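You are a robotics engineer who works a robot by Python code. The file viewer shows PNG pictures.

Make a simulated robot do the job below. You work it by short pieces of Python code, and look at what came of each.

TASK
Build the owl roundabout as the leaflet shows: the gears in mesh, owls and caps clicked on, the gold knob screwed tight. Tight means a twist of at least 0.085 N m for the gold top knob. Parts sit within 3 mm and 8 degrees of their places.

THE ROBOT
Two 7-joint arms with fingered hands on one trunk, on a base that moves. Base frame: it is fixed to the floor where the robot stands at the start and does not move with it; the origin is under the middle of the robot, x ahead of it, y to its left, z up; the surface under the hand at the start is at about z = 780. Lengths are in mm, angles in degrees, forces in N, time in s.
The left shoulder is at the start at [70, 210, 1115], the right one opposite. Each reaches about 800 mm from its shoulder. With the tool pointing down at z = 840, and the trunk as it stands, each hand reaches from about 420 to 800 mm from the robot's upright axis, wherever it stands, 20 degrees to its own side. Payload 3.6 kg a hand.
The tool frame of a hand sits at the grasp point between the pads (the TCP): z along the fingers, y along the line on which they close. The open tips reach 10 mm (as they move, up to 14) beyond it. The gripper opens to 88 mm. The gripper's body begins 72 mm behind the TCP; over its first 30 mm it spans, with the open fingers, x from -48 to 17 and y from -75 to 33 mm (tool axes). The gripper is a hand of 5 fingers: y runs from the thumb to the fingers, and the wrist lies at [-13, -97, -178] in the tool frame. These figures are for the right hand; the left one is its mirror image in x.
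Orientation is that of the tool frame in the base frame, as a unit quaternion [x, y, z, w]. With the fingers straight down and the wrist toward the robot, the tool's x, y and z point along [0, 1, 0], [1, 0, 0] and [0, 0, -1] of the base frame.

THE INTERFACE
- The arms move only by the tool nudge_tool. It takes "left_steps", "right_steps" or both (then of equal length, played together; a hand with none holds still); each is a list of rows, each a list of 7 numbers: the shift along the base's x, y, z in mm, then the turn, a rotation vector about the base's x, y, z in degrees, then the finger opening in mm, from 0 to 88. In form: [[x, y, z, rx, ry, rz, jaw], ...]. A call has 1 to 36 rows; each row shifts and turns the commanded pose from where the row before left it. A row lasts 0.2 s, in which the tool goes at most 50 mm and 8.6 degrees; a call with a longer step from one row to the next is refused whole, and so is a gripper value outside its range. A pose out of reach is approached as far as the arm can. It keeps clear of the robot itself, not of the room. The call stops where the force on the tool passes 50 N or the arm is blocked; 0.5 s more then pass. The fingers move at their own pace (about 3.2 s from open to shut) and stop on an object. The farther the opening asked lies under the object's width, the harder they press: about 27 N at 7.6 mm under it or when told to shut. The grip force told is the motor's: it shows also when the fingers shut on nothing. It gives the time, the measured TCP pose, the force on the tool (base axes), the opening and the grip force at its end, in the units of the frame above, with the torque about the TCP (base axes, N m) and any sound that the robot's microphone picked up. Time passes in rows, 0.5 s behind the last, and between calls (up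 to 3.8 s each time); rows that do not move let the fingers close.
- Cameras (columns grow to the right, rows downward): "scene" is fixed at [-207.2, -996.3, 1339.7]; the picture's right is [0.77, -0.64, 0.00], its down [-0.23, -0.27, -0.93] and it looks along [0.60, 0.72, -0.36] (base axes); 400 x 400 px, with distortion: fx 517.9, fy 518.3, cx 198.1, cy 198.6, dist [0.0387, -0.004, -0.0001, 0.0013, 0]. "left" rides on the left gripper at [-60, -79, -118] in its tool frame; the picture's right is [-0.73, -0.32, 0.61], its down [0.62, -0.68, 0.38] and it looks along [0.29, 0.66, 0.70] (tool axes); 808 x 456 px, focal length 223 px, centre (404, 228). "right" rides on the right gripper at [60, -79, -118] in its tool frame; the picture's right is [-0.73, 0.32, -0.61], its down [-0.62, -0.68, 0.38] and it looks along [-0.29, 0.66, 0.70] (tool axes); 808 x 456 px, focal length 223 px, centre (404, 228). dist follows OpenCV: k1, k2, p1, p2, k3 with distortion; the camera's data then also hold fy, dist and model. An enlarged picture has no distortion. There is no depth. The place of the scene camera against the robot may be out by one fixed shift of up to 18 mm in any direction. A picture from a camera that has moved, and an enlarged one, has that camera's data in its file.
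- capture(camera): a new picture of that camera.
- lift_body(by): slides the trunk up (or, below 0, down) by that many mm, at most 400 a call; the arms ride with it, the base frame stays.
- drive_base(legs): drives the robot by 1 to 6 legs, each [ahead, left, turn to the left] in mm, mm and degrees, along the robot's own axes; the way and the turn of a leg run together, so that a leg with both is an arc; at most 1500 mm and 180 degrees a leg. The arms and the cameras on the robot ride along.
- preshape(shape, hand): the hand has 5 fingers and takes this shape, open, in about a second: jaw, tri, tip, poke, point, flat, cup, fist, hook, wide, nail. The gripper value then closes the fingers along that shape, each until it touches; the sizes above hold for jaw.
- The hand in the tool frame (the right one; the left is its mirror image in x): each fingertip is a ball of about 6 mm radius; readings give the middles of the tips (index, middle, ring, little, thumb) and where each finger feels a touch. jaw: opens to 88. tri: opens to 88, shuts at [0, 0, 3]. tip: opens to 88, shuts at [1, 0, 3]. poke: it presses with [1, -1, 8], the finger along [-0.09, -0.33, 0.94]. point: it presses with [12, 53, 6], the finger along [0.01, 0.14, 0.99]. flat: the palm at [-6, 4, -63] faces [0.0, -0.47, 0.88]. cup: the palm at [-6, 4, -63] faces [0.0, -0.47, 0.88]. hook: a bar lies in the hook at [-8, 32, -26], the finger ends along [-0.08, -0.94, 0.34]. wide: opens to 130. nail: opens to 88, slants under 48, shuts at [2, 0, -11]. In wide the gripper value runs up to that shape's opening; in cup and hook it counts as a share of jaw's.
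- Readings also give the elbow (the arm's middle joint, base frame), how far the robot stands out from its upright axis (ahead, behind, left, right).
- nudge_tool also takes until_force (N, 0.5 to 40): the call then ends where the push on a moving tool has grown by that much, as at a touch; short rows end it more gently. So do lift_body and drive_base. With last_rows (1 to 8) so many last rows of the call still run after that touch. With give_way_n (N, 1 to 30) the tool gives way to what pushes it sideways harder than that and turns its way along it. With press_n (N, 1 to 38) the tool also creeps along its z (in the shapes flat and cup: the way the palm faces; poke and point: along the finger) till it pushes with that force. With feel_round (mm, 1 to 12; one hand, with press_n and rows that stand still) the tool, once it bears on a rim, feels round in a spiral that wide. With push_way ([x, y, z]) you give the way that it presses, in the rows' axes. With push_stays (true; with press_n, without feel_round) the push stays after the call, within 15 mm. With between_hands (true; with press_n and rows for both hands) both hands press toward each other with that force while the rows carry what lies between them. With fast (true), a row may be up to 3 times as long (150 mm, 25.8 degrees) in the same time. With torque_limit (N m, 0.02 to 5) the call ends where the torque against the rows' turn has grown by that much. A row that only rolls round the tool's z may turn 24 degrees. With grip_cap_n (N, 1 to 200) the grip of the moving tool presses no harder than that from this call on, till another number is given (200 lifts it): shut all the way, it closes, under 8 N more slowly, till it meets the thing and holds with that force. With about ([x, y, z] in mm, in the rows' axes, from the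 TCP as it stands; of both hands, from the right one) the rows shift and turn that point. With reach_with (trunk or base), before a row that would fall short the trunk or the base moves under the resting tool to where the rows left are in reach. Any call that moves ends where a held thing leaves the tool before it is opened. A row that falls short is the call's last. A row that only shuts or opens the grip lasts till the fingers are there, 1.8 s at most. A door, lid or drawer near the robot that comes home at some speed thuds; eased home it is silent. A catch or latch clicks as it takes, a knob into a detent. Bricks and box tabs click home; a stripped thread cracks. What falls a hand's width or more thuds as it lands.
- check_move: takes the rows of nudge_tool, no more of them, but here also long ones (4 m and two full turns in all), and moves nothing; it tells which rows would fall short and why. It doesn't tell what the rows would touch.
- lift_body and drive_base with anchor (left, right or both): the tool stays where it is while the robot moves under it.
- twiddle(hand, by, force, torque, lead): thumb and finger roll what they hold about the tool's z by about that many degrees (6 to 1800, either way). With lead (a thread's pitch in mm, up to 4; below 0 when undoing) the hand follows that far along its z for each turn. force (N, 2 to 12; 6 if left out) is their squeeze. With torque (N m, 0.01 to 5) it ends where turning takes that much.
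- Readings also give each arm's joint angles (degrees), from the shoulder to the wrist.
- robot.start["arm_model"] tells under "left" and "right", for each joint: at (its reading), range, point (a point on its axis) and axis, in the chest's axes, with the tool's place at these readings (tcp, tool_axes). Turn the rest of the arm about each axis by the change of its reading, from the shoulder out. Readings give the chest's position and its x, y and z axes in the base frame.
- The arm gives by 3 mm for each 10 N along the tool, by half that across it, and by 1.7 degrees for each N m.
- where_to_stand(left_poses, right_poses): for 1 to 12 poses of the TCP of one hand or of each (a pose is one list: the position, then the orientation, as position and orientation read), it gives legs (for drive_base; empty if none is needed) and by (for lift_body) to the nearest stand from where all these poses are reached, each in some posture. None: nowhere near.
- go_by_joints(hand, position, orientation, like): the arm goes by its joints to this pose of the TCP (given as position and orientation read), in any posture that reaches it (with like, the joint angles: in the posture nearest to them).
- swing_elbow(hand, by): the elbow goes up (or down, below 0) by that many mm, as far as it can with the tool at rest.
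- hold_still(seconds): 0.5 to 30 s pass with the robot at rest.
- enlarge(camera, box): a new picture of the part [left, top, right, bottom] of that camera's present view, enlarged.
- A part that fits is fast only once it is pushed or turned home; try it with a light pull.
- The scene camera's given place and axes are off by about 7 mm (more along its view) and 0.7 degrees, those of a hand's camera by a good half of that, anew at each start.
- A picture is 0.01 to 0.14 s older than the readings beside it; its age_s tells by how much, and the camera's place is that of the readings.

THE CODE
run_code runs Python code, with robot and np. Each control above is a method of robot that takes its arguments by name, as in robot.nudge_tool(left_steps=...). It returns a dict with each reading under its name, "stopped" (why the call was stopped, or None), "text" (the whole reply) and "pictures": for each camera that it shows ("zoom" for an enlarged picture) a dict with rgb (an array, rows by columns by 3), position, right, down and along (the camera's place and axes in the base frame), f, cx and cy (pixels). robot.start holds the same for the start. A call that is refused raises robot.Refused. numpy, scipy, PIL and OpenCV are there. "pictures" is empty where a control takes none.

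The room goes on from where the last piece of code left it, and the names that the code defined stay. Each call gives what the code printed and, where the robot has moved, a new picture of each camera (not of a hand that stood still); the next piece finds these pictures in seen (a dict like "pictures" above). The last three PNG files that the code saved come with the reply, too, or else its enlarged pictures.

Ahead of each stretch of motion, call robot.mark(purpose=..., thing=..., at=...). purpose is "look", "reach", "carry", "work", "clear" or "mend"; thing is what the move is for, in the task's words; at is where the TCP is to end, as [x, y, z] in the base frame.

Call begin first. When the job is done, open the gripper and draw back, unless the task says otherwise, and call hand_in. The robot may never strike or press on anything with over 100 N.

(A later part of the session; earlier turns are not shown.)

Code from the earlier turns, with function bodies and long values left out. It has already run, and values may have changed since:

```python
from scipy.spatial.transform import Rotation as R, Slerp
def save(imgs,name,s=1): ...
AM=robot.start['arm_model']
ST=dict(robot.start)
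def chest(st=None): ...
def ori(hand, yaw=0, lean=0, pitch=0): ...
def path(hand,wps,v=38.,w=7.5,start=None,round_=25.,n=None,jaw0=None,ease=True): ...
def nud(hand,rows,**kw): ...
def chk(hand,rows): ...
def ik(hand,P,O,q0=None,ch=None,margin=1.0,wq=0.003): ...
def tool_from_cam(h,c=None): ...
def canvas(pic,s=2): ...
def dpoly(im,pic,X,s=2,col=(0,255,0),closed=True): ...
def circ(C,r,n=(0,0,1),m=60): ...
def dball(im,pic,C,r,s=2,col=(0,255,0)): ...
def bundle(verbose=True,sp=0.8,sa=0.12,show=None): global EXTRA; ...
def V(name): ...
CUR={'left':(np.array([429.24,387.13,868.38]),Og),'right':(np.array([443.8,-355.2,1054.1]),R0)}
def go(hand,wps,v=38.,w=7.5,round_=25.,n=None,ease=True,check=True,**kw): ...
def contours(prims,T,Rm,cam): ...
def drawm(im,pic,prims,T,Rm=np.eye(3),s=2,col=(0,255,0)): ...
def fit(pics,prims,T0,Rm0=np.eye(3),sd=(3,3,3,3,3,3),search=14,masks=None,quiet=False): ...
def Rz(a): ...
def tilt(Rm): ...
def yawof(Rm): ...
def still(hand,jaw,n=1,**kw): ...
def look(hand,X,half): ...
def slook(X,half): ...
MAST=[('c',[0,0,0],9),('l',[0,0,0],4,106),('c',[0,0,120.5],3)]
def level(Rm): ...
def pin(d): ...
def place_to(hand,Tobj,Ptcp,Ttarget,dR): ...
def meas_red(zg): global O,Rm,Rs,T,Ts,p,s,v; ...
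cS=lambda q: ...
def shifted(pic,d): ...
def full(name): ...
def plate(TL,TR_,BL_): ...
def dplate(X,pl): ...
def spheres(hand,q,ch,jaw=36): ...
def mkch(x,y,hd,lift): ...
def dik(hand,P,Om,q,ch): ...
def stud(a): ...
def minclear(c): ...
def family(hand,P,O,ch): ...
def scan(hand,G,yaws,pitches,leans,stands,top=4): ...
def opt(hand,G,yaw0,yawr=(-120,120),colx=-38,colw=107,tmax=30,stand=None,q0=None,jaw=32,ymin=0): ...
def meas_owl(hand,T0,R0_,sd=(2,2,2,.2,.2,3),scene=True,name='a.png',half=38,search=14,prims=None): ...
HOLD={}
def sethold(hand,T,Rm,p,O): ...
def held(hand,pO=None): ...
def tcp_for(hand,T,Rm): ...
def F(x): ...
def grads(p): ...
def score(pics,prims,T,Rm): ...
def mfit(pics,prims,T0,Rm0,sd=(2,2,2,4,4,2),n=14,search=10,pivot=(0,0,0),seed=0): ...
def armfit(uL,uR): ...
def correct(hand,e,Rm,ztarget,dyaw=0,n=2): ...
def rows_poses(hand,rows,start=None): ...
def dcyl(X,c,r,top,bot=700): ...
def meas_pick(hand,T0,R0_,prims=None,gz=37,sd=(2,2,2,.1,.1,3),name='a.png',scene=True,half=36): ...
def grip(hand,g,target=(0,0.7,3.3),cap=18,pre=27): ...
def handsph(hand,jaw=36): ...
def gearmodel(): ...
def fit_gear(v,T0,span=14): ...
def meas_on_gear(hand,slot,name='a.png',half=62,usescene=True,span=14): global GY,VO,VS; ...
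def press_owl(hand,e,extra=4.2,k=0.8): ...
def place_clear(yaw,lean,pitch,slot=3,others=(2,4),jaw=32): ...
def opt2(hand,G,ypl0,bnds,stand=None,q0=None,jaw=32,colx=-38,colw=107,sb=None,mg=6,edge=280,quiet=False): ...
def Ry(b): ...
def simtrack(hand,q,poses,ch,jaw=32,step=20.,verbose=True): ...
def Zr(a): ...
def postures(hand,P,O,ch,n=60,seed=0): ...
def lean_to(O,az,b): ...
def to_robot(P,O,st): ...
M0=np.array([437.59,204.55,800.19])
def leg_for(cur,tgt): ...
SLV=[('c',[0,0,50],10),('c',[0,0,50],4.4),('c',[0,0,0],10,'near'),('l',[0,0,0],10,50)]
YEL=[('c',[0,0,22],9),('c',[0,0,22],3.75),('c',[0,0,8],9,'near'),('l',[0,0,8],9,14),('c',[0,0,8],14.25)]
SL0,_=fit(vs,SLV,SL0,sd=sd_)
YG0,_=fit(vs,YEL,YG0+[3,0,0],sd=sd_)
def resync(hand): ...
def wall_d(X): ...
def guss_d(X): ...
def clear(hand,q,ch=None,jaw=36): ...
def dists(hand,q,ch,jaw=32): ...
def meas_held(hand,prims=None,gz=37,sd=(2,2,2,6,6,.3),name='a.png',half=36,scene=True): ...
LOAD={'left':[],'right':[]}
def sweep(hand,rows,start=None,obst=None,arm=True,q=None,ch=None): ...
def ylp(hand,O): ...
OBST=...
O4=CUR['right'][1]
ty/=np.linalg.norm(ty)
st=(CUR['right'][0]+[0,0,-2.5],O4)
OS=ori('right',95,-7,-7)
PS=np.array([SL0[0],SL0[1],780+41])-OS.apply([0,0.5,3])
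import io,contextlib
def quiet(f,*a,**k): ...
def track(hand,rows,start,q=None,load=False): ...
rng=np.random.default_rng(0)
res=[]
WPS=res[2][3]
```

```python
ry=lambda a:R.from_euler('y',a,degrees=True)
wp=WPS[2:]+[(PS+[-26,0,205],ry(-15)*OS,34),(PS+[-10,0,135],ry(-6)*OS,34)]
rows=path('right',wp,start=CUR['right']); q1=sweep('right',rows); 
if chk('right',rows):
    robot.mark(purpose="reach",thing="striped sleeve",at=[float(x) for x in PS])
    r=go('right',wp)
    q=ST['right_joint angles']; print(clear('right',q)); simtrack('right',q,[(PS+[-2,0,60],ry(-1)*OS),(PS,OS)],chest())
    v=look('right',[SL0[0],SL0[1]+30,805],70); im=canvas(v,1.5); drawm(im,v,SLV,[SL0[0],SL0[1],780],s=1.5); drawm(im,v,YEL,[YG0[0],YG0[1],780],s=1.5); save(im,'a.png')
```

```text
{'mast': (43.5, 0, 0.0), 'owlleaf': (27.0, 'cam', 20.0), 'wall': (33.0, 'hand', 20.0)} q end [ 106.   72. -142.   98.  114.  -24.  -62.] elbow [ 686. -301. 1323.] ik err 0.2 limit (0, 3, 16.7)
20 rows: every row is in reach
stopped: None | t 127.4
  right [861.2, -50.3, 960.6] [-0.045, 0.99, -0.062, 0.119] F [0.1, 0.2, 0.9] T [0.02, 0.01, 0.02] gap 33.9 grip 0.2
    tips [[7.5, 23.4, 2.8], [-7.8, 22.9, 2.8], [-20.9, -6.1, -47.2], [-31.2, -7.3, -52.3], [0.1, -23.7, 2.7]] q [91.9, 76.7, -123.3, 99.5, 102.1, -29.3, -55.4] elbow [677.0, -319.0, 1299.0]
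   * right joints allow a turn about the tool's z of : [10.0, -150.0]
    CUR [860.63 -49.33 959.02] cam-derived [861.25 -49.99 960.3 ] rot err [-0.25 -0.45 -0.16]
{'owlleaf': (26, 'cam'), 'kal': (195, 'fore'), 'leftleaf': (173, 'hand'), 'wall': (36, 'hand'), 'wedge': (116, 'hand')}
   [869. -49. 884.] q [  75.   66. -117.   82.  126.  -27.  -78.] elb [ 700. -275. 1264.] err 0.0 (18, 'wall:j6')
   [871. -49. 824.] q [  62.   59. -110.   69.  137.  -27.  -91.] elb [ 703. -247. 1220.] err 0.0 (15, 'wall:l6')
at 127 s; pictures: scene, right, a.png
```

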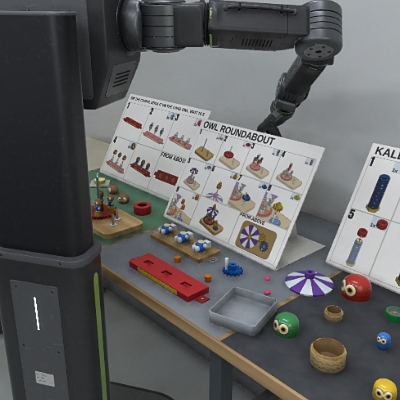

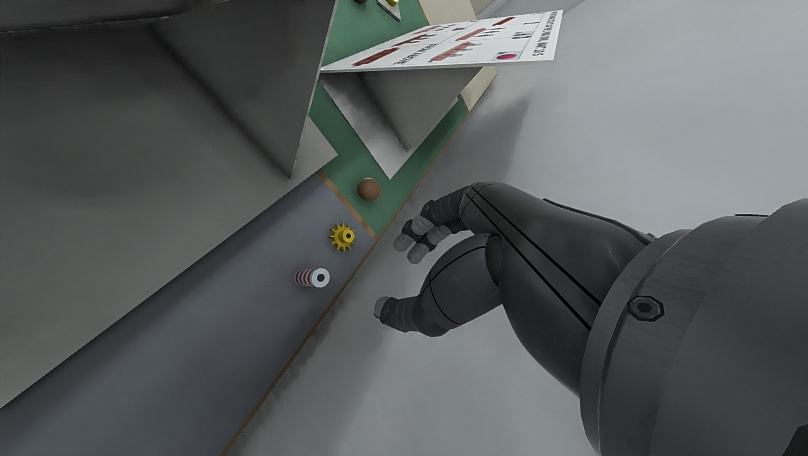

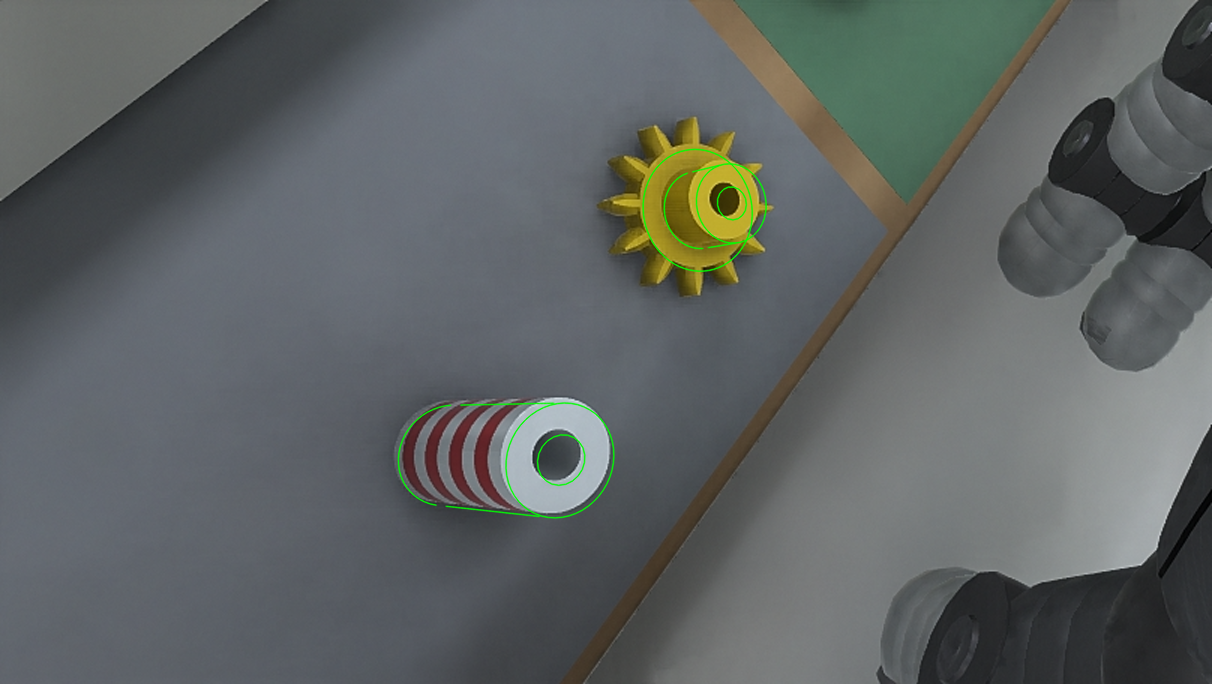

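```python
vY1=look('right',[YG0[0],YG0[1],790],30); vS1=look('right',[SL0[0],SL0[1],805],36)
# mast against the hand with the sleeve seated
for l_,p_ in [(-7,-7),(-8,-4),(-7,0),(-10,-5)]:
    O=ori('right',45,l_,p_); P=np.array([M0[0],M0[1],828.2+41])-O.apply([0,.5,3]); H=handsph('right',20); X=P+O.apply(H[:,:3])
    print(l_,p_,{k:(round(float((dcyl(X,*o)-H[:,3]).min()),1),int((dcyl(X,*o)-H[:,3]).argmin())) for k,o in OBST.items()}, np.sort(dcyl(X,*OBST['mast'])-H[:,3])[:8].round(), O.inv().apply([0,0,52])+[0,.5,3])
r=go('right',[(PS+[-2,0,60],ry(-1)*OS,34)])
q=ST['right_joint angles']; print(clear('right',q)); simtrack('right',q,[(PS,OS)],chest())
vY2=look('right',[YG0[0],YG0[1],790],30)
g,Rm=meas_pick('right',np.array([SL0[0],SL0[1],780.]),np.eye(3),SLV,41,sd=(2,2,2,.1,.1,.01),scene=False)
save([vY1,vY2],'b.png')
```

```text
-7 -7 {'mast': (4.3, 2), 'owl1': (4.8, 0), 'owl2': (17.5, 0), 'pinY': (63.0, 2), 'pinB': (79.5, 2), 'owl3': (9.5, 2), 'owl4': (11.9, 1)} [ 4.  5.  6.  6.  9. 11. 11. 14.] [ -6.29  -5.84 -48.23]
-8 -4 {'mast': (4.4, 2), 'owl1': (5.4, 0), 'owl2': (17.9, 0), 'pinY': (62.5, 2), 'pinB': (79.0, 2), 'owl3': (8.6, 2), 'owl4': (12.6, 1)} [ 4.  5.  6.  6.  9. 10. 14. 14.] [ -7.22  -3.13 -48.37]
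-7 0 {'mast': (4.5, 2), 'owl1': (6.5, 0), 'owl2': (17.6, 2), 'pinY': (61.8, 2), 'pinB': (78.4, 2), 'owl3': (7.5, 2), 'owl4': (13.2, 1)} [ 5.  6.  6.  7.  9. 12. 12. 13.] [ -6.34   0.5  -48.61]
-10 -5 {'mast': (3.4, 16), 'owl1': (4.9, 0), 'owl2': (17.6, 0), 'pinY': (62.7, 2), 'pinB': (79.2, 2), 'owl3': (8.9, 2), 'owl4': (12.6, 1)} [ 3.  4.  6.  6.  9. 10. 13. 14.] [ -9.    -4.03 -48.02]
stopped: None | t 128.8
  right [869.0, -50.9, 883.1] [-0.047, 0.994, -0.061, 0.073] F [-0.5, -1.1, 0.0] T [0.0, 0.0, -0.04] gap 33.9 grip 0.1
    tips [[7.5, 23.4, 2.8], [-7.8, 22.9, 2.8], [-20.9, -6.1, -47.2], [-31.2, -7.3, -52.3], [0.1, -23.7, 2.7]] q [74.4, 66.9, -115.5, 82.7, 123.5, -27.1, -75.9] elbow [697.9, -278.8, 1263.5]
   * right joints allow a turn about the tool's z of : [10.0, -130.0]
    CUR [868.63 -49.33 884.02] cam-derived [870.34 -49.96 884.26] rot err [-0.17 -0.2  -0.02]
{'owlleaf': (39, 'cam'), 'kal': (165, 'fore'), 'leftleaf': (190, 'hand'), 'wall': (19, 'j6'), 'wedge': (106, 'hand')}
   [871. -49. 824.] q [  61.   59. -108.   69.  135.  -27.  -90.] elb [ 701. -249. 1218.] err 0.0 (15, 'wall:l6')
seen at [870.17 -50.24 780.83] tilt [-0.34 -0.07] yaw 0.0 grip point in tool [ 9.27  7.62 61.27]
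at 129 s; pictures: scene, right, a.png, b.png
```

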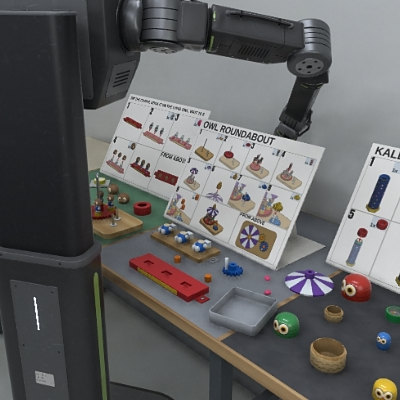

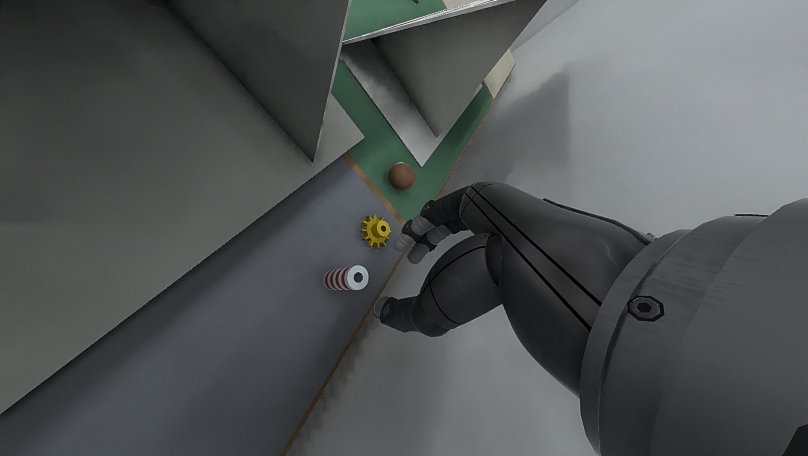

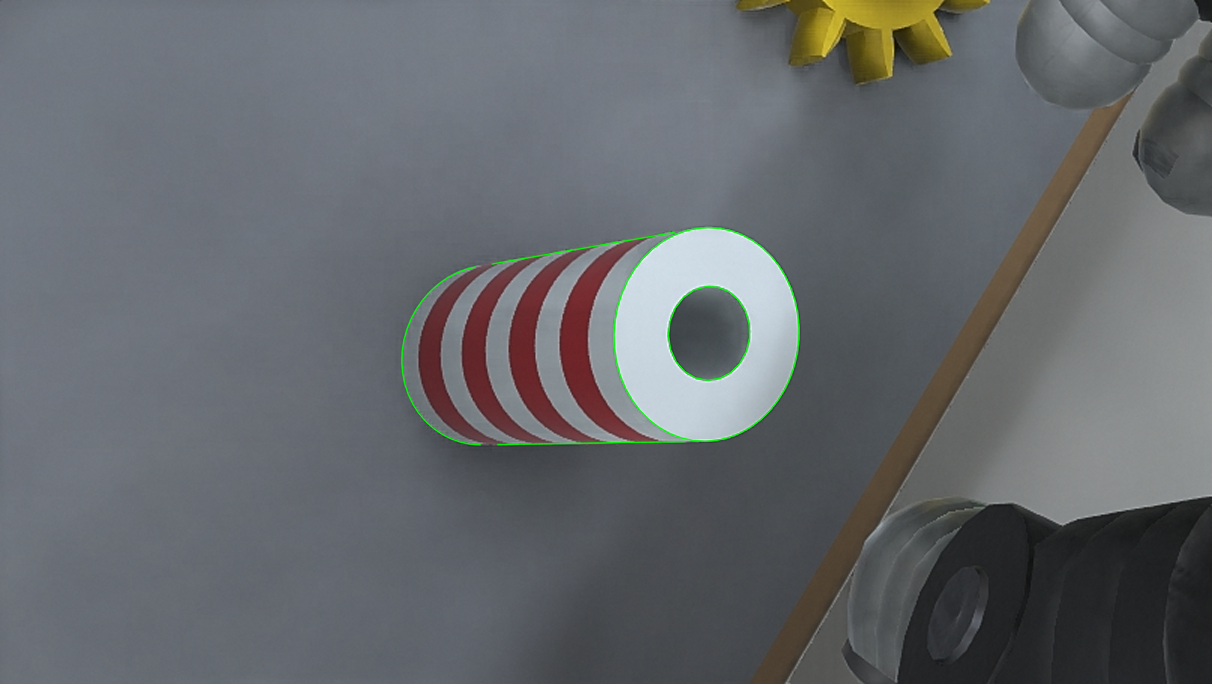

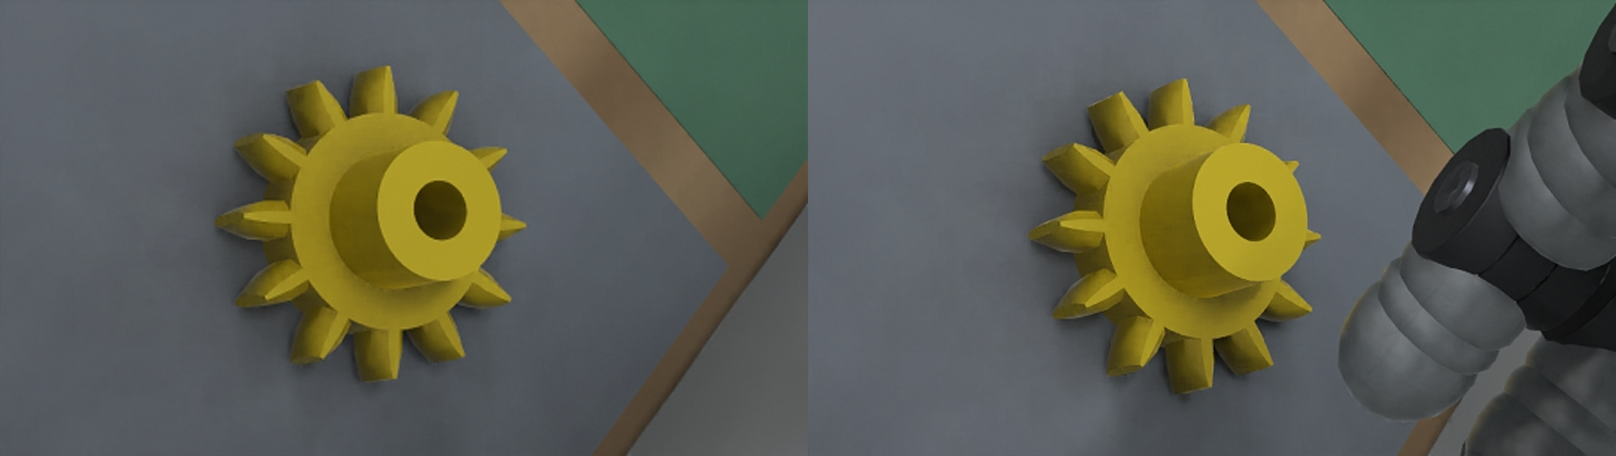

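```python
r=go('right',[(PS,OS,34)],v=20,until_force=8)
q=ST['right_joint angles']; print(clear('right',q))
vY3=look('right',[YG0[0],YG0[1],790],30)
g,Rm=meas_pick('right',np.array([SL0[0],SL0[1],780.]),np.eye(3),SLV,41,sd=(2,2,2,.1,.1,.01),scene=False)
```

```text
stopped: None | t 131.8
  right [869.1, -50.7, 825.4] [-0.048, 0.995, -0.058, 0.069] F [1.0, 0.1, 0.0] T [0.02, -0.01, -0.01] gap 33.9 grip 0.1
    tips [[7.5, 23.4, 2.8], [-7.8, 22.9, 2.8], [-20.9, -6.1, -47.2], [-31.2, -7.3, -52.3], [0.1, -23.7, 2.7]] q [62.8, 60.4, -110.0, 71.5, 135.0, -25.5, -89.4] elbow [704.4, -253.3, 1221.6]
   * right joints allow a turn about the tool's z of : [50.0, -110.0]
    CUR [870.63 -49.33 824.02] cam-derived [870.63 -49.76 825.42] rot err [ 0.04 -0.54 -0.05]
{'owlleaf': (33, 'fore'), 'kal': (153, 'fore'), 'leftleaf': (202, 'hand'), 'wall': (19, 'hand'), 'wedge': (91, 'hand')}
seen at [870.53 -49.98 779.65] tilt [-0.33 -0.06] yaw 0.0 grip point in tool [0.97 0.36 4.68]
at 132 s; pictures: scene, right, a.png
```

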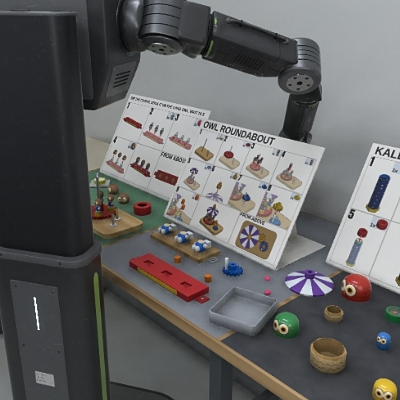

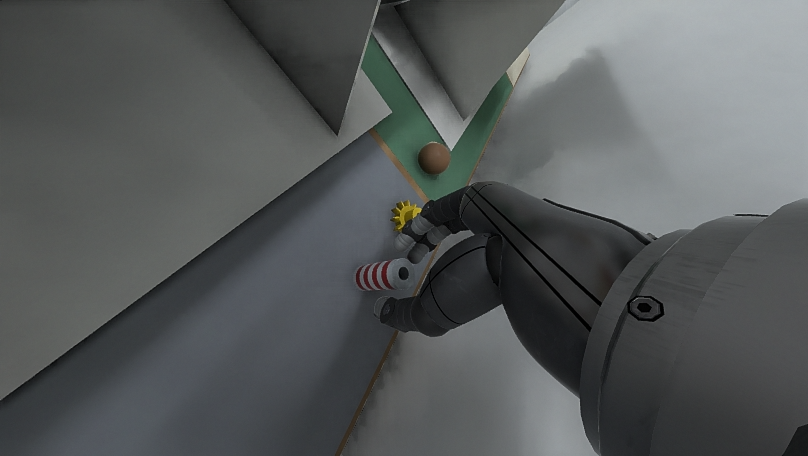

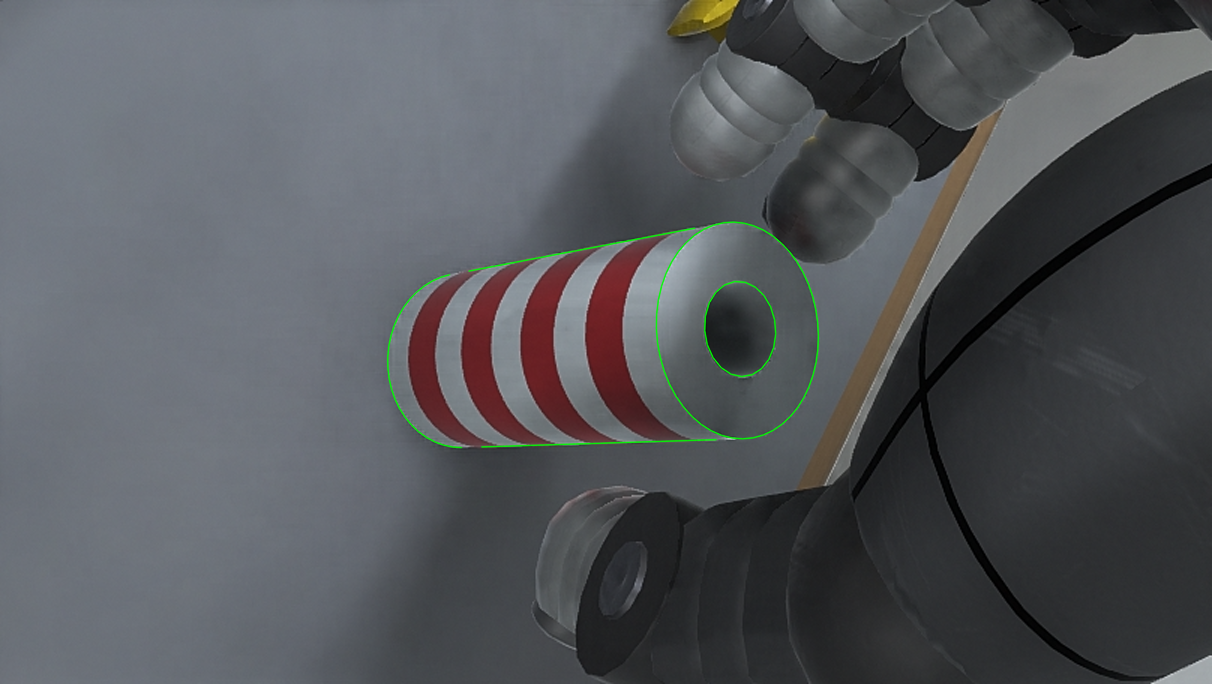

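```python
r=grip('right',g,target=(0.2,0.7,4.5),cap=12,pre=27)
T,Rm=meas_held('right',SLV,42,sd=(2,2,2,4,4,.01),scene=False); print(T)
```

```text
stopped: None | t 134.2
  right [868.4, -49.1, 825.1] [-0.048, 0.995, -0.058, 0.069] F [-0.4, -0.2, -0.4] T [0.01, 0.0, 0.02] gap 13.9 grip 11.7
    tips [[7.5, 12.7, 2.6], [-7.7, 10.8, 3.6], [-21.3, -6.2, -51.6], [-30.1, -6.7, -56.9], [-0.2, -12.4, 2.3]] q [62.7, 60.4, -110.0, 71.5, 135.0, -25.4, -89.3] elbow [704.4, -253.3, 1221.6]
   * left_mean force : [0.22, -0.09, 0.05]
   * right_mean force : [0.24, -0.16, 0.29]
   * right_touch : [[4.5, 9.8, 3.6], [-4.9, 9.4, 2.7], None, None, [0.5, -7.6, 2.3]]
   * right joints allow a turn about the tool's z of : [50.0, -110.0]
held: tilt [-1.82  4.1 ] change [-4.14 -1.5  -0.06] grip point in tool [0.   1.06 2.16]
[870.7  -53.03 781.67]
at 134 s; pictures: scene, right, a.png
```

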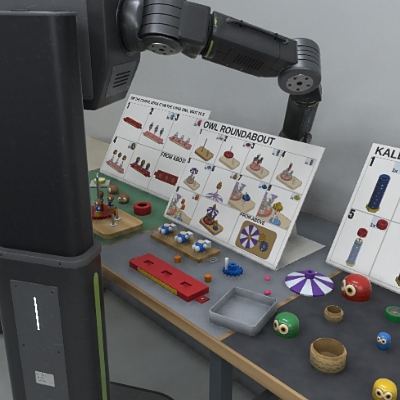

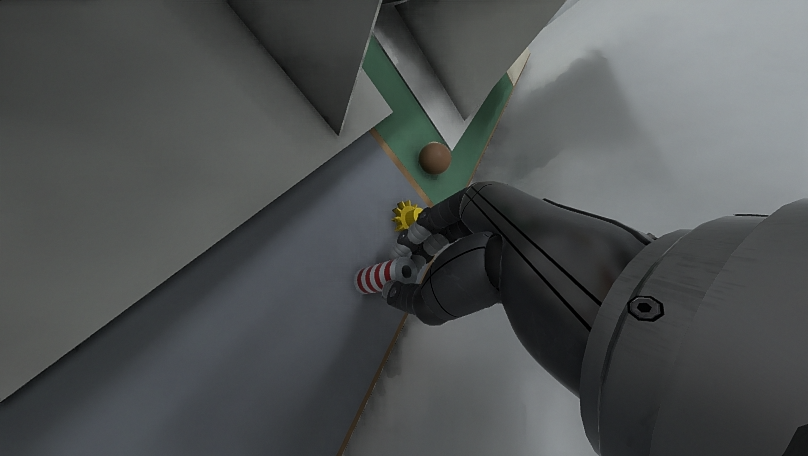

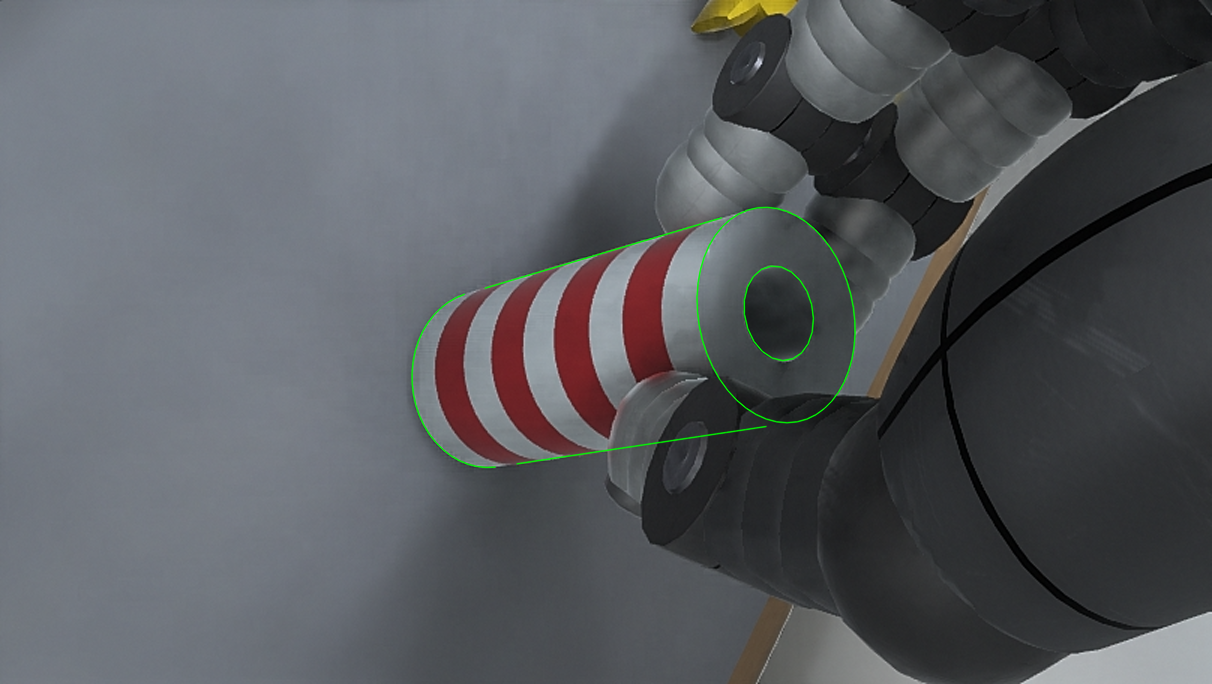

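```python
print(HOLD['right'], ylp('right',tcp_for('right',M0,np.eye(3))[1]))
rg=np.array(AM['right']['range'])
def qmarg(hand,q):
    rg=np.array(AM[hand]['range']); return np.minimum(q-rg[:,0],rg[:,1]-q)
for dy in range(-150,60,15):
    out=[]
    q=np.array([81.5, 8.1, -119.0, 114.5, 67.6, -72.0, 98.9])
    for zb in (932,828.2):
        P,O=tcp_for('right',[M0[0],M0[1],zb],Rz(dy)); q,e=ik('right',P,O,q0=q,ch=chest(),margin=4); out.append((q.round(),round(e,1)))
    print(dy,ylp('right',O),out)
```

```text
(array([ 4.44,  3.09, 43.87]), array([[-0.99, -0.09, -0.11],
       [-0.09,  0.99, -0.05],
       [ 0.11, -0.04, -0.99]])) [95.1 -6.1 -2.8]
-150 [-54.9  -6.1  -2.8] [(array([ 106.,  -19., -130.,   97.,  127.,  -70.,  168.]), 61.1), (array([  79.,  -19., -133.,   79.,  109.,  -77.,  168.]), 61.3)]
-135 [-39.9  -6.1  -2.8] [(array([ 101.,  -19., -125.,  100.,  112.,  -77.,  168.]), 50.5), (array([  80.,  -19., -132.,   86.,   96.,  -77.,  168.]), 50.3)]
-120 [-24.9  -6.1  -2.8] [(array([ 102.,  -19., -124.,  107.,  100.,  -77.,  168.]), 39.9), (array([  81.,  -19., -132.,   94.,   85.,  -77.,  168.]), 40.6)]
-105 [-9.9 -6.1 -2.8] [(array([ 102.,  -19., -123.,  114.,   89.,  -77.,  168.]), 31.9), (array([  82.,  -19., -134.,  101.,   73.,  -77.,  168.]), 33.8)]
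-90 [ 5.1 -6.1 -2.8] [(array([ 103.,  -19., -124.,  119.,   78.,  -77.,  165.]), 28.6), (array([  82.,  -19., -136.,  106.,   62.,  -77.,  164.]), 31.2)]
-75 [20.1 -6.1 -2.8] [(array([ 103.,  -19., -125.,  123.,   69.,  -77.,  157.]), 24.4), (array([  82.,  -19., -137.,  109.,   54.,  -77.,  155.]), 26.8)]
-60 [35.1 -6.1 -2.8] [(array([ 103.,  -19., -126.,  126.,   59.,  -77.,  149.]), 17.6), (array([  82.,  -19., -139.,  112.,   45.,  -77.,  147.]), 19.7)]
-45 [50.1 -6.1 -2.8] [(array([ 103.,  -19., -128.,  129.,   50.,  -77.,  141.]), 8.4), (array([  82.,  -19., -141.,  115.,   35.,  -77.,  139.]), 10.0)]
-30 [65.1 -6.1 -2.8] [(array([ 101.,  -17., -130.,  132.,   40.,  -77.,  131.]), 0.0), (array([  82.,  -17., -143.,  117.,   26.,  -77.,  130.]), 0.0)]
-15 [80.1 -6.1 -2.8] [(array([  90.,   -4., -127.,  134.,   28.,  -77.,  106.]), 0.0), (array([  74.,   -3., -137.,  119.,   14.,  -73.,  105.]), 0.0)]
0 [95.1 -6.1 -2.8] [(array([  83.,    7., -122.,  135.,   24.,  -70.,   82.]), 0.0), (array([  70.,    7., -132.,  120.,    9.,  -63.,   83.]), 0.0)]
15 [110.1  -6.1  -2.8] [(array([  88.,    9., -125.,  134.,   24.,  -55.,   71.]), 0.0), (array([  73.,    8., -133.,  119.,   10.,  -50.,   71.]), 0.0)]
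30 [125.1  -6.1  -2.8] [(array([  90.,   11., -126.,  132.,   30.,  -42.,   54.]), 0.0), (array([  74.,   11., -131.,  117.,   16.,  -38.,   52.]), 0.0)]
45 [140.1  -6.1  -2.8] [(array([  95.,   10., -129.,  128.,   39.,  -29.,   36.]), 0.0), (array([  78.,    9., -133.,  114.,   28.,  -26.,   33.]), 0.0)]
at 134 s; pictures: none, as the robot has not moved
```

```python
LOAD['right']=[(0,0,6,12),(0,0,25,10)]
P_=CUR['right'][0]
for dy in (-10,0,10,25):
    Pm,Om=tcp_for('right',[M0[0],M0[1],935],Rz(dy))
    wp=[(P_+[-2,0,60],ry(-1)*OS,0),(P_+[-10,0,135],ry(-6)*OS,0),(P_+[-26,0,215],ry(-15)*OS,0),((800,-25,1120),lean_to(OS,35,24),0),((728,100,1122),lean_to(ori('right',78,-7,-7),70,18),0),((625,185,1060),lean_to(ori('right',85,-7,-5),100,10),0),(Pm+[30,5,30],Om,0),(Pm,Om,0)]
    rows=path('right',wp,start=CUR['right']); print(dy); sweep('right',rows); chk('right',rows+[[0,0,-107,0,0,0,0]])
print({k:v for k,v in ST.items() if 'stand' in k or 'chest' in k})
```

```text
-10
{'load:owlleaf': (18.9, '', 13.7), 'load:wall': (43.3, '', 0.0), 'load:mast': (8.2, '', 24.0), 'owlleaf': (21.0, 'cam', 4.0), 'wall': (16.0, 'l6', 0.0)} q end [  77.    7. -118.  135.   24.  -81.   86.] elbow [ 693.   28. 1233.] ik err 0.2 limit (0, 6, 22.3)
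25 rows: every row is in reach
0
{'load:owlleaf': (18.9, '', 13.7), 'load:wall': (43.3, '', 0.0), 'load:mast': (8.2, '', 24.0), 'owlleaf': (21.0, 'cam', 4.0), 'wall': (16.0, 'l6', 0.0)} q end [  75.   12. -116.  135.   24.  -75.   72.] elbow [ 703.    3. 1221.] ik err 0.2 limit (5, 4, 14.3)
25 rows: every row is in reach
10
{'load:owlleaf': (18.9, '', 13.7), 'load:wall': (43.3, '', 0.0), 'load:mast': (8.2, '', 24.0), 'owlleaf': (21.0, 'cam', 4.0), 'wall': (16.0, 'l6', 0.0)} q end [  77.   14. -117.  135.   26.  -66.   63.] elbow [ 710.   -6. 1233.] ik err 0.2 limit (5, 4, 14.3)
25 rows: every row is in reach
25
{'load:owlleaf': (18.8, '', 13.3), 'load:wall': (43.3, '', 0.0), 'load:mast': (8.2, '', 24.0), 'owlleaf': (21.0, 'cam', 3.7), 'wall': (16.0, 'l6', 0.0)} q end [  81.   16. -118.  133.   32.  -52.   48.] elbow [ 718.  -12. 1255.] ik err 0.2 limit (5, 4, 14.0)
25 rows: every row is in reach
{'stands out': [523.0, 267.0, 580.0, 531.0], 'chest position': [266.7, 15.6, 1312.9], 'chest axes': [[0.8387, 0.5446, -0.0019], [-0.5446, 0.8387, -0.0001], [0.0015, 0.0011, 1.0]]}
at 134 s; pictures: scene
```

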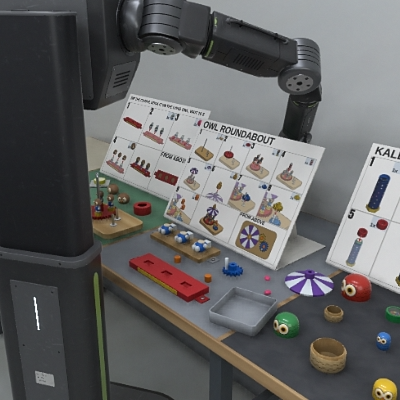

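```python
Pm,Om=tcp_for('right',[M0[0],M0[1],935],Rz(5))
wp=[(P_+[-2,0,60],ry(-1)*OS,0),(P_+[-10,0,135],ry(-6)*OS,0),(P_+[-26,0,215],ry(-15)*OS,0),((802,-25,1124),lean_to(OS,35,24),0),((730,104,1127),lean_to(ori('right',78,-7,-7),70,18),0),((625,188,1064),lean_to(ori('right',85,-7,-5),100,10),0),(Pm+[30,5,30],Om,0),(Pm,Om,0)]
robot.mark(purpose="carry",thing="striped sleeve",at=[float(x) for x in Pm-[0,0,107]])
r=go('right',wp)
T,Rm=meas_held('right',SLV,42,sd=(2,2,2,4,4,.01),scene=True); print(T, MAST)
```

```text
stopped: None | t 140.3
  right [435.1, 203.7, 979.8] [-0.091, 0.994, -0.021, 0.058] F [-0.1, 0.1, -0.9] T [-0.03, -0.03, -0.01] gap 13.4 grip 11.8
    tips [[7.1, 12.4, 2.6], [-7.7, 10.8, 3.6], [-20.6, -3.5, -54.6], [-30.8, -4.9, -58.6], [-1.5, -11.6, 1.8]] q [75.3, 12.7, -116.2, 135.1, 24.3, -71.2, 67.4] elbow [705.3, -2.1, 1222.6]
   * right_touch : [[5.4, 9.9, 2.6], [-4.7, 8.8, 2.1], None, None, [-0.6, -8.3, 2.4]]
   * right joints allow a turn about the tool's z of : [10.0, -50.0]
    CUR [437.54 203.58 979.2 ] cam-derived [435.97 204.01 979.29] rot err [-0.11 -0.26  0.04]
held: tilt [-0.43 -0.03] change [ 0.14 -0.17  0.  ] grip point in tool [-0.31  0.76  2.25]
[436.73 204.77 935.05] [('c', [0, 0, 0], 9), ('l', [0, 0, 0], 4, 106), ('c', [0, 0, 120.5], 3)]
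at 140 s; pictures: scene, right, a.png
```

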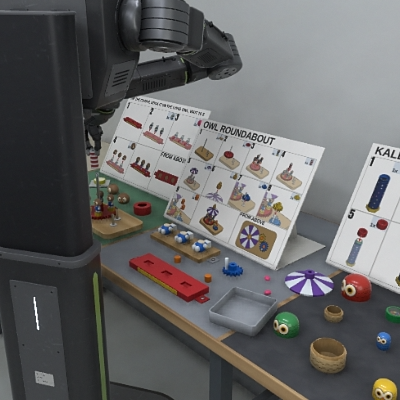

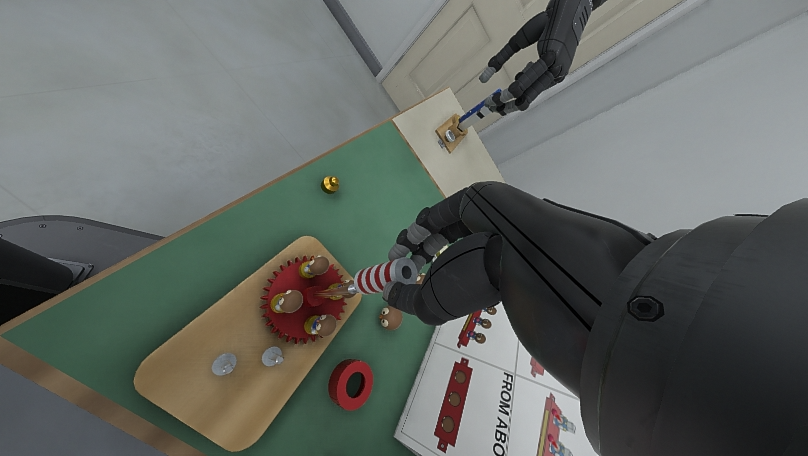

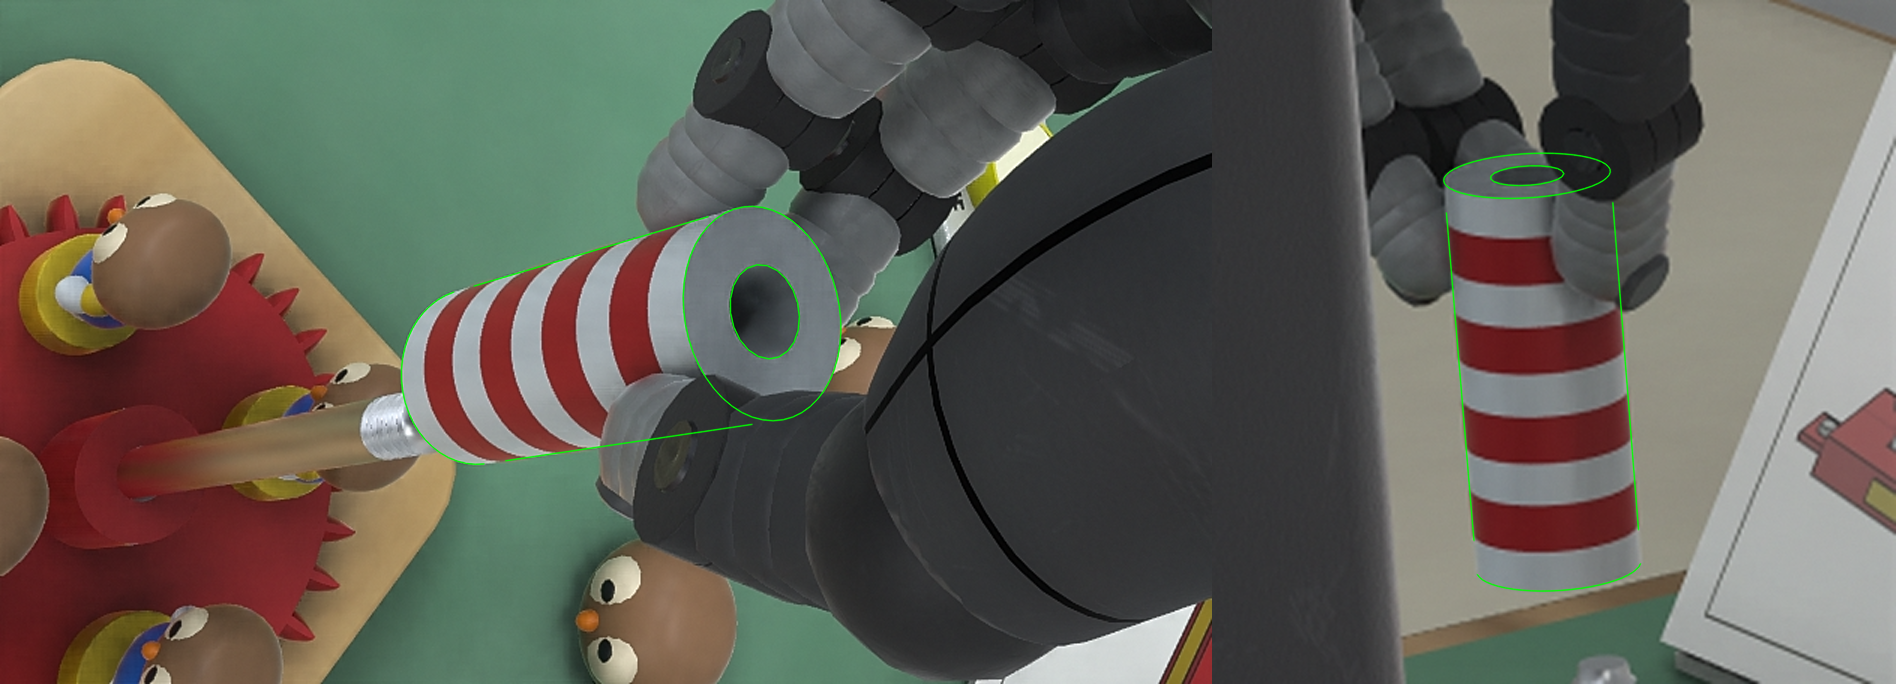

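```python
MTOP=[('l',[0,0,60],4,46),('l',[0,0,108],3.9,10)]
def view(cam,X,half): return slook(X,half) if cam=='scene' else look(cam,X,half)
def rel(cams,prims,T,Rm,tprims,Tt,zc,half=40,pt=(0,0,0),name='a.png',search=14,sdr=1.0):
    A=[];b=[];ims=[];tl=[]
    for cam in cams:
        v=view(cam,[Tt[0],Tt[1],zc],half); d=np.r_[Tt[:2],zc]-v['position']; n=np.array([-d[1],d[0],0]); n/=np.linalg.norm(n)
        Ta,Ra=fit(v,prims,T,Rm,sd=(2,2,2,sdr,sdr,.01),search=search,quiet=True); Tb,Rb=fit(v,tprims,Tt,np.eye(3),sd=(2,2,.5,.01,.01,.01),search=search,quiet=True)
        e=(Ta+Ra@np.array(pt,float)-Tb)@n; A.append(n[:2]); b.append(e); tl.append(np.degrees(Ra[:,2]@n))
        print(cam,'n',n[:2].round(2),'lateral %.2f'%e,'tilt %.2f'%tl[-1],'target shift %.2f'%((Tb-Tt)@n),'z',Ta[2].round(1))
        s=600/v['rgb'].shape[0]; im=canvas(v,s); drawm(im,v,prims,Ta,Ra,s=s); drawm(im,v,tprims,Tb,Rb,s=s,col=(255,0,255)); w=im.shape[1]; ims.append(im[:600,max(0,w//2-330):w//2+330])
    save(ims,name); e=np.linalg.lstsq(np.array(A),np.array(b),rcond=None)[0]; t=np.linalg.lstsq(np.array(A),np.array(tl),rcond=None)[0]
    print('offset',e,'resid',np.array(A)@e-b,'tilt',t); return np.r_[e,0],t
e,t=rel(['scene','left','right'],SLV,T,Rm,MTOP,M0,930,half=52)
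```

```text
scene n [-0.88  0.47] lateral 4.56 tilt 0.22 target shift -1.79 z 934.3
left n [0.87 0.49] lateral -3.91 tilt -0.33 target shift 1.15 z 935.3
right n [-0.81  0.59] lateral 4.06 tilt 0.33 target shift -3.23 z 935.0
offset [-4.78  0.5 ] resid [-0.11 -0.02  0.1 ] tilt [-0.35 -0.04]
at 140 s; pictures: a.png
```

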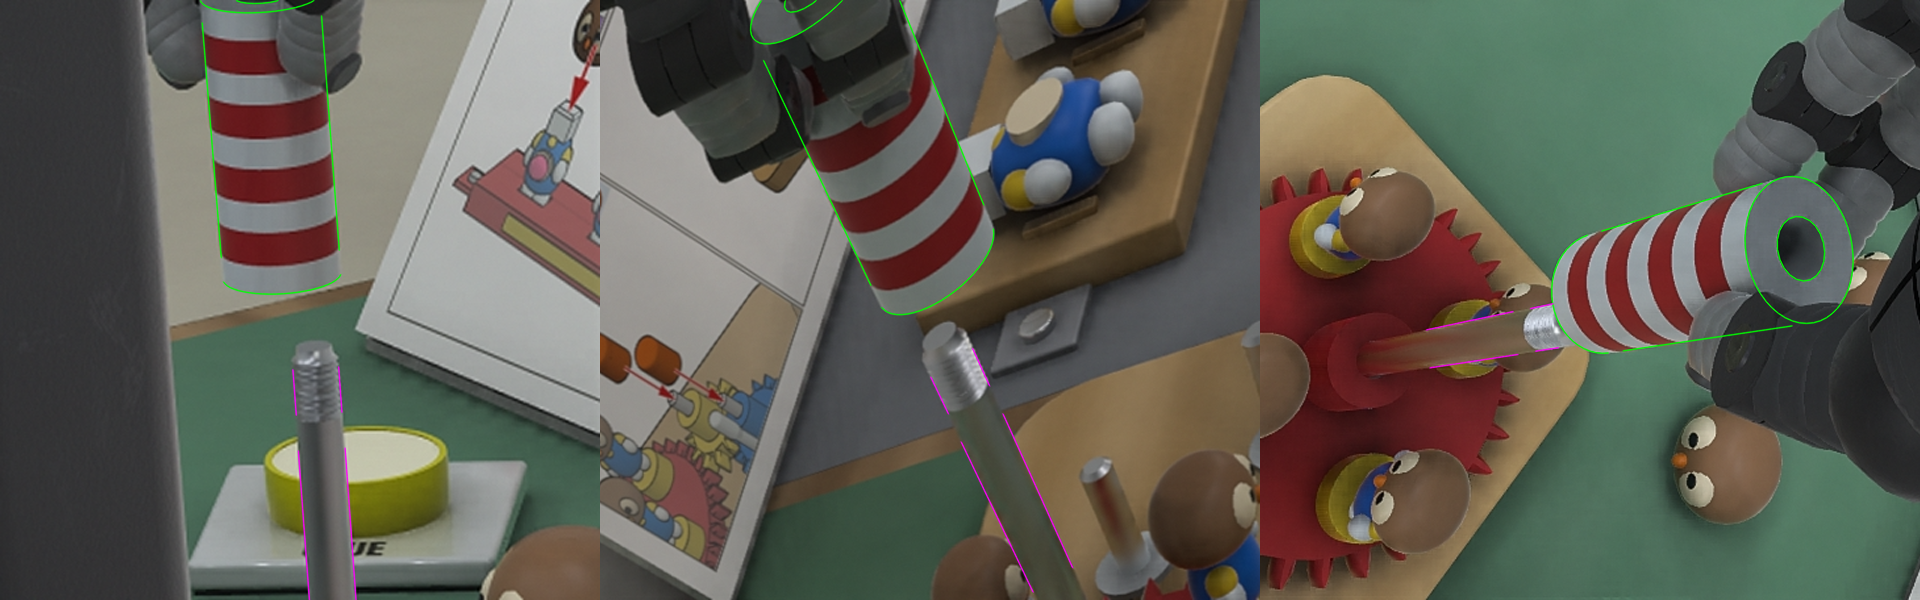

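```python
M0old=M0.copy(); M0=M0+[1.7,-0.65,0]
r=correct('right',e,Rm,-11)
T,Rm=meas_held('right',SLV,42,sd=(2,2,2,2,2,.01),scene=False,name='b.png'); print(T)
e,t=rel(['scene','left','right'],SLV,T,Rm,MTOP,M0,925,half=52)
```

```text
stopped: None | t 141.1
  right [440.8, 203.7, 967.3] [-0.091, 0.994, -0.019, 0.055] F [0.7, -0.2, 1.0] T [0.03, 0.0, 0.02] gap 13.4 grip 12.0
    tips [[7.1, 12.4, 2.6], [-7.7, 10.8, 3.6], [-20.6, -3.5, -54.6], [-30.8, -4.9, -58.6], [-1.5, -11.6, 1.8]] q [74.3, 14.2, -117.4, 133.8, 22.3, -68.9, 66.7] elbow [708.3, -11.7, 1219.6]
   * right_touch : [[4.9, 9.8, 3.3], [-5.4, 9.0, 3.1], None, None, [-0.6, -8.0, 1.4]]
   * right joints allow a turn about the tool's z of : [10.0, -60.0]
    CUR [442.65 203.1  968.2 ] cam-derived [441.08 203.07 968.38] rot err [ 0.09 -0.34  0.16]
held: tilt [-0.09 -0.2 ] change [ 0.01 -0.01  0.  ] grip point in tool [-0.32  0.76  2.27]
[441.57 203.95 924.12]
scene n [-0.88  0.47] lateral -1.11 tilt -0.17 target shift 0.01 z 923.7
left n [0.87 0.49] lateral 1.15 tilt -0.13 target shift -0.11 z 925.2
right n [-0.83  0.56] lateral -1.12 tilt -0.04 target shift -0.76 z 924.2
offset [1.31 0.01] resid [-0.04 -0.    0.04] tilt [-0.02 -0.22]
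at 141 s; pictures: scene, right, b.png, a.png
```

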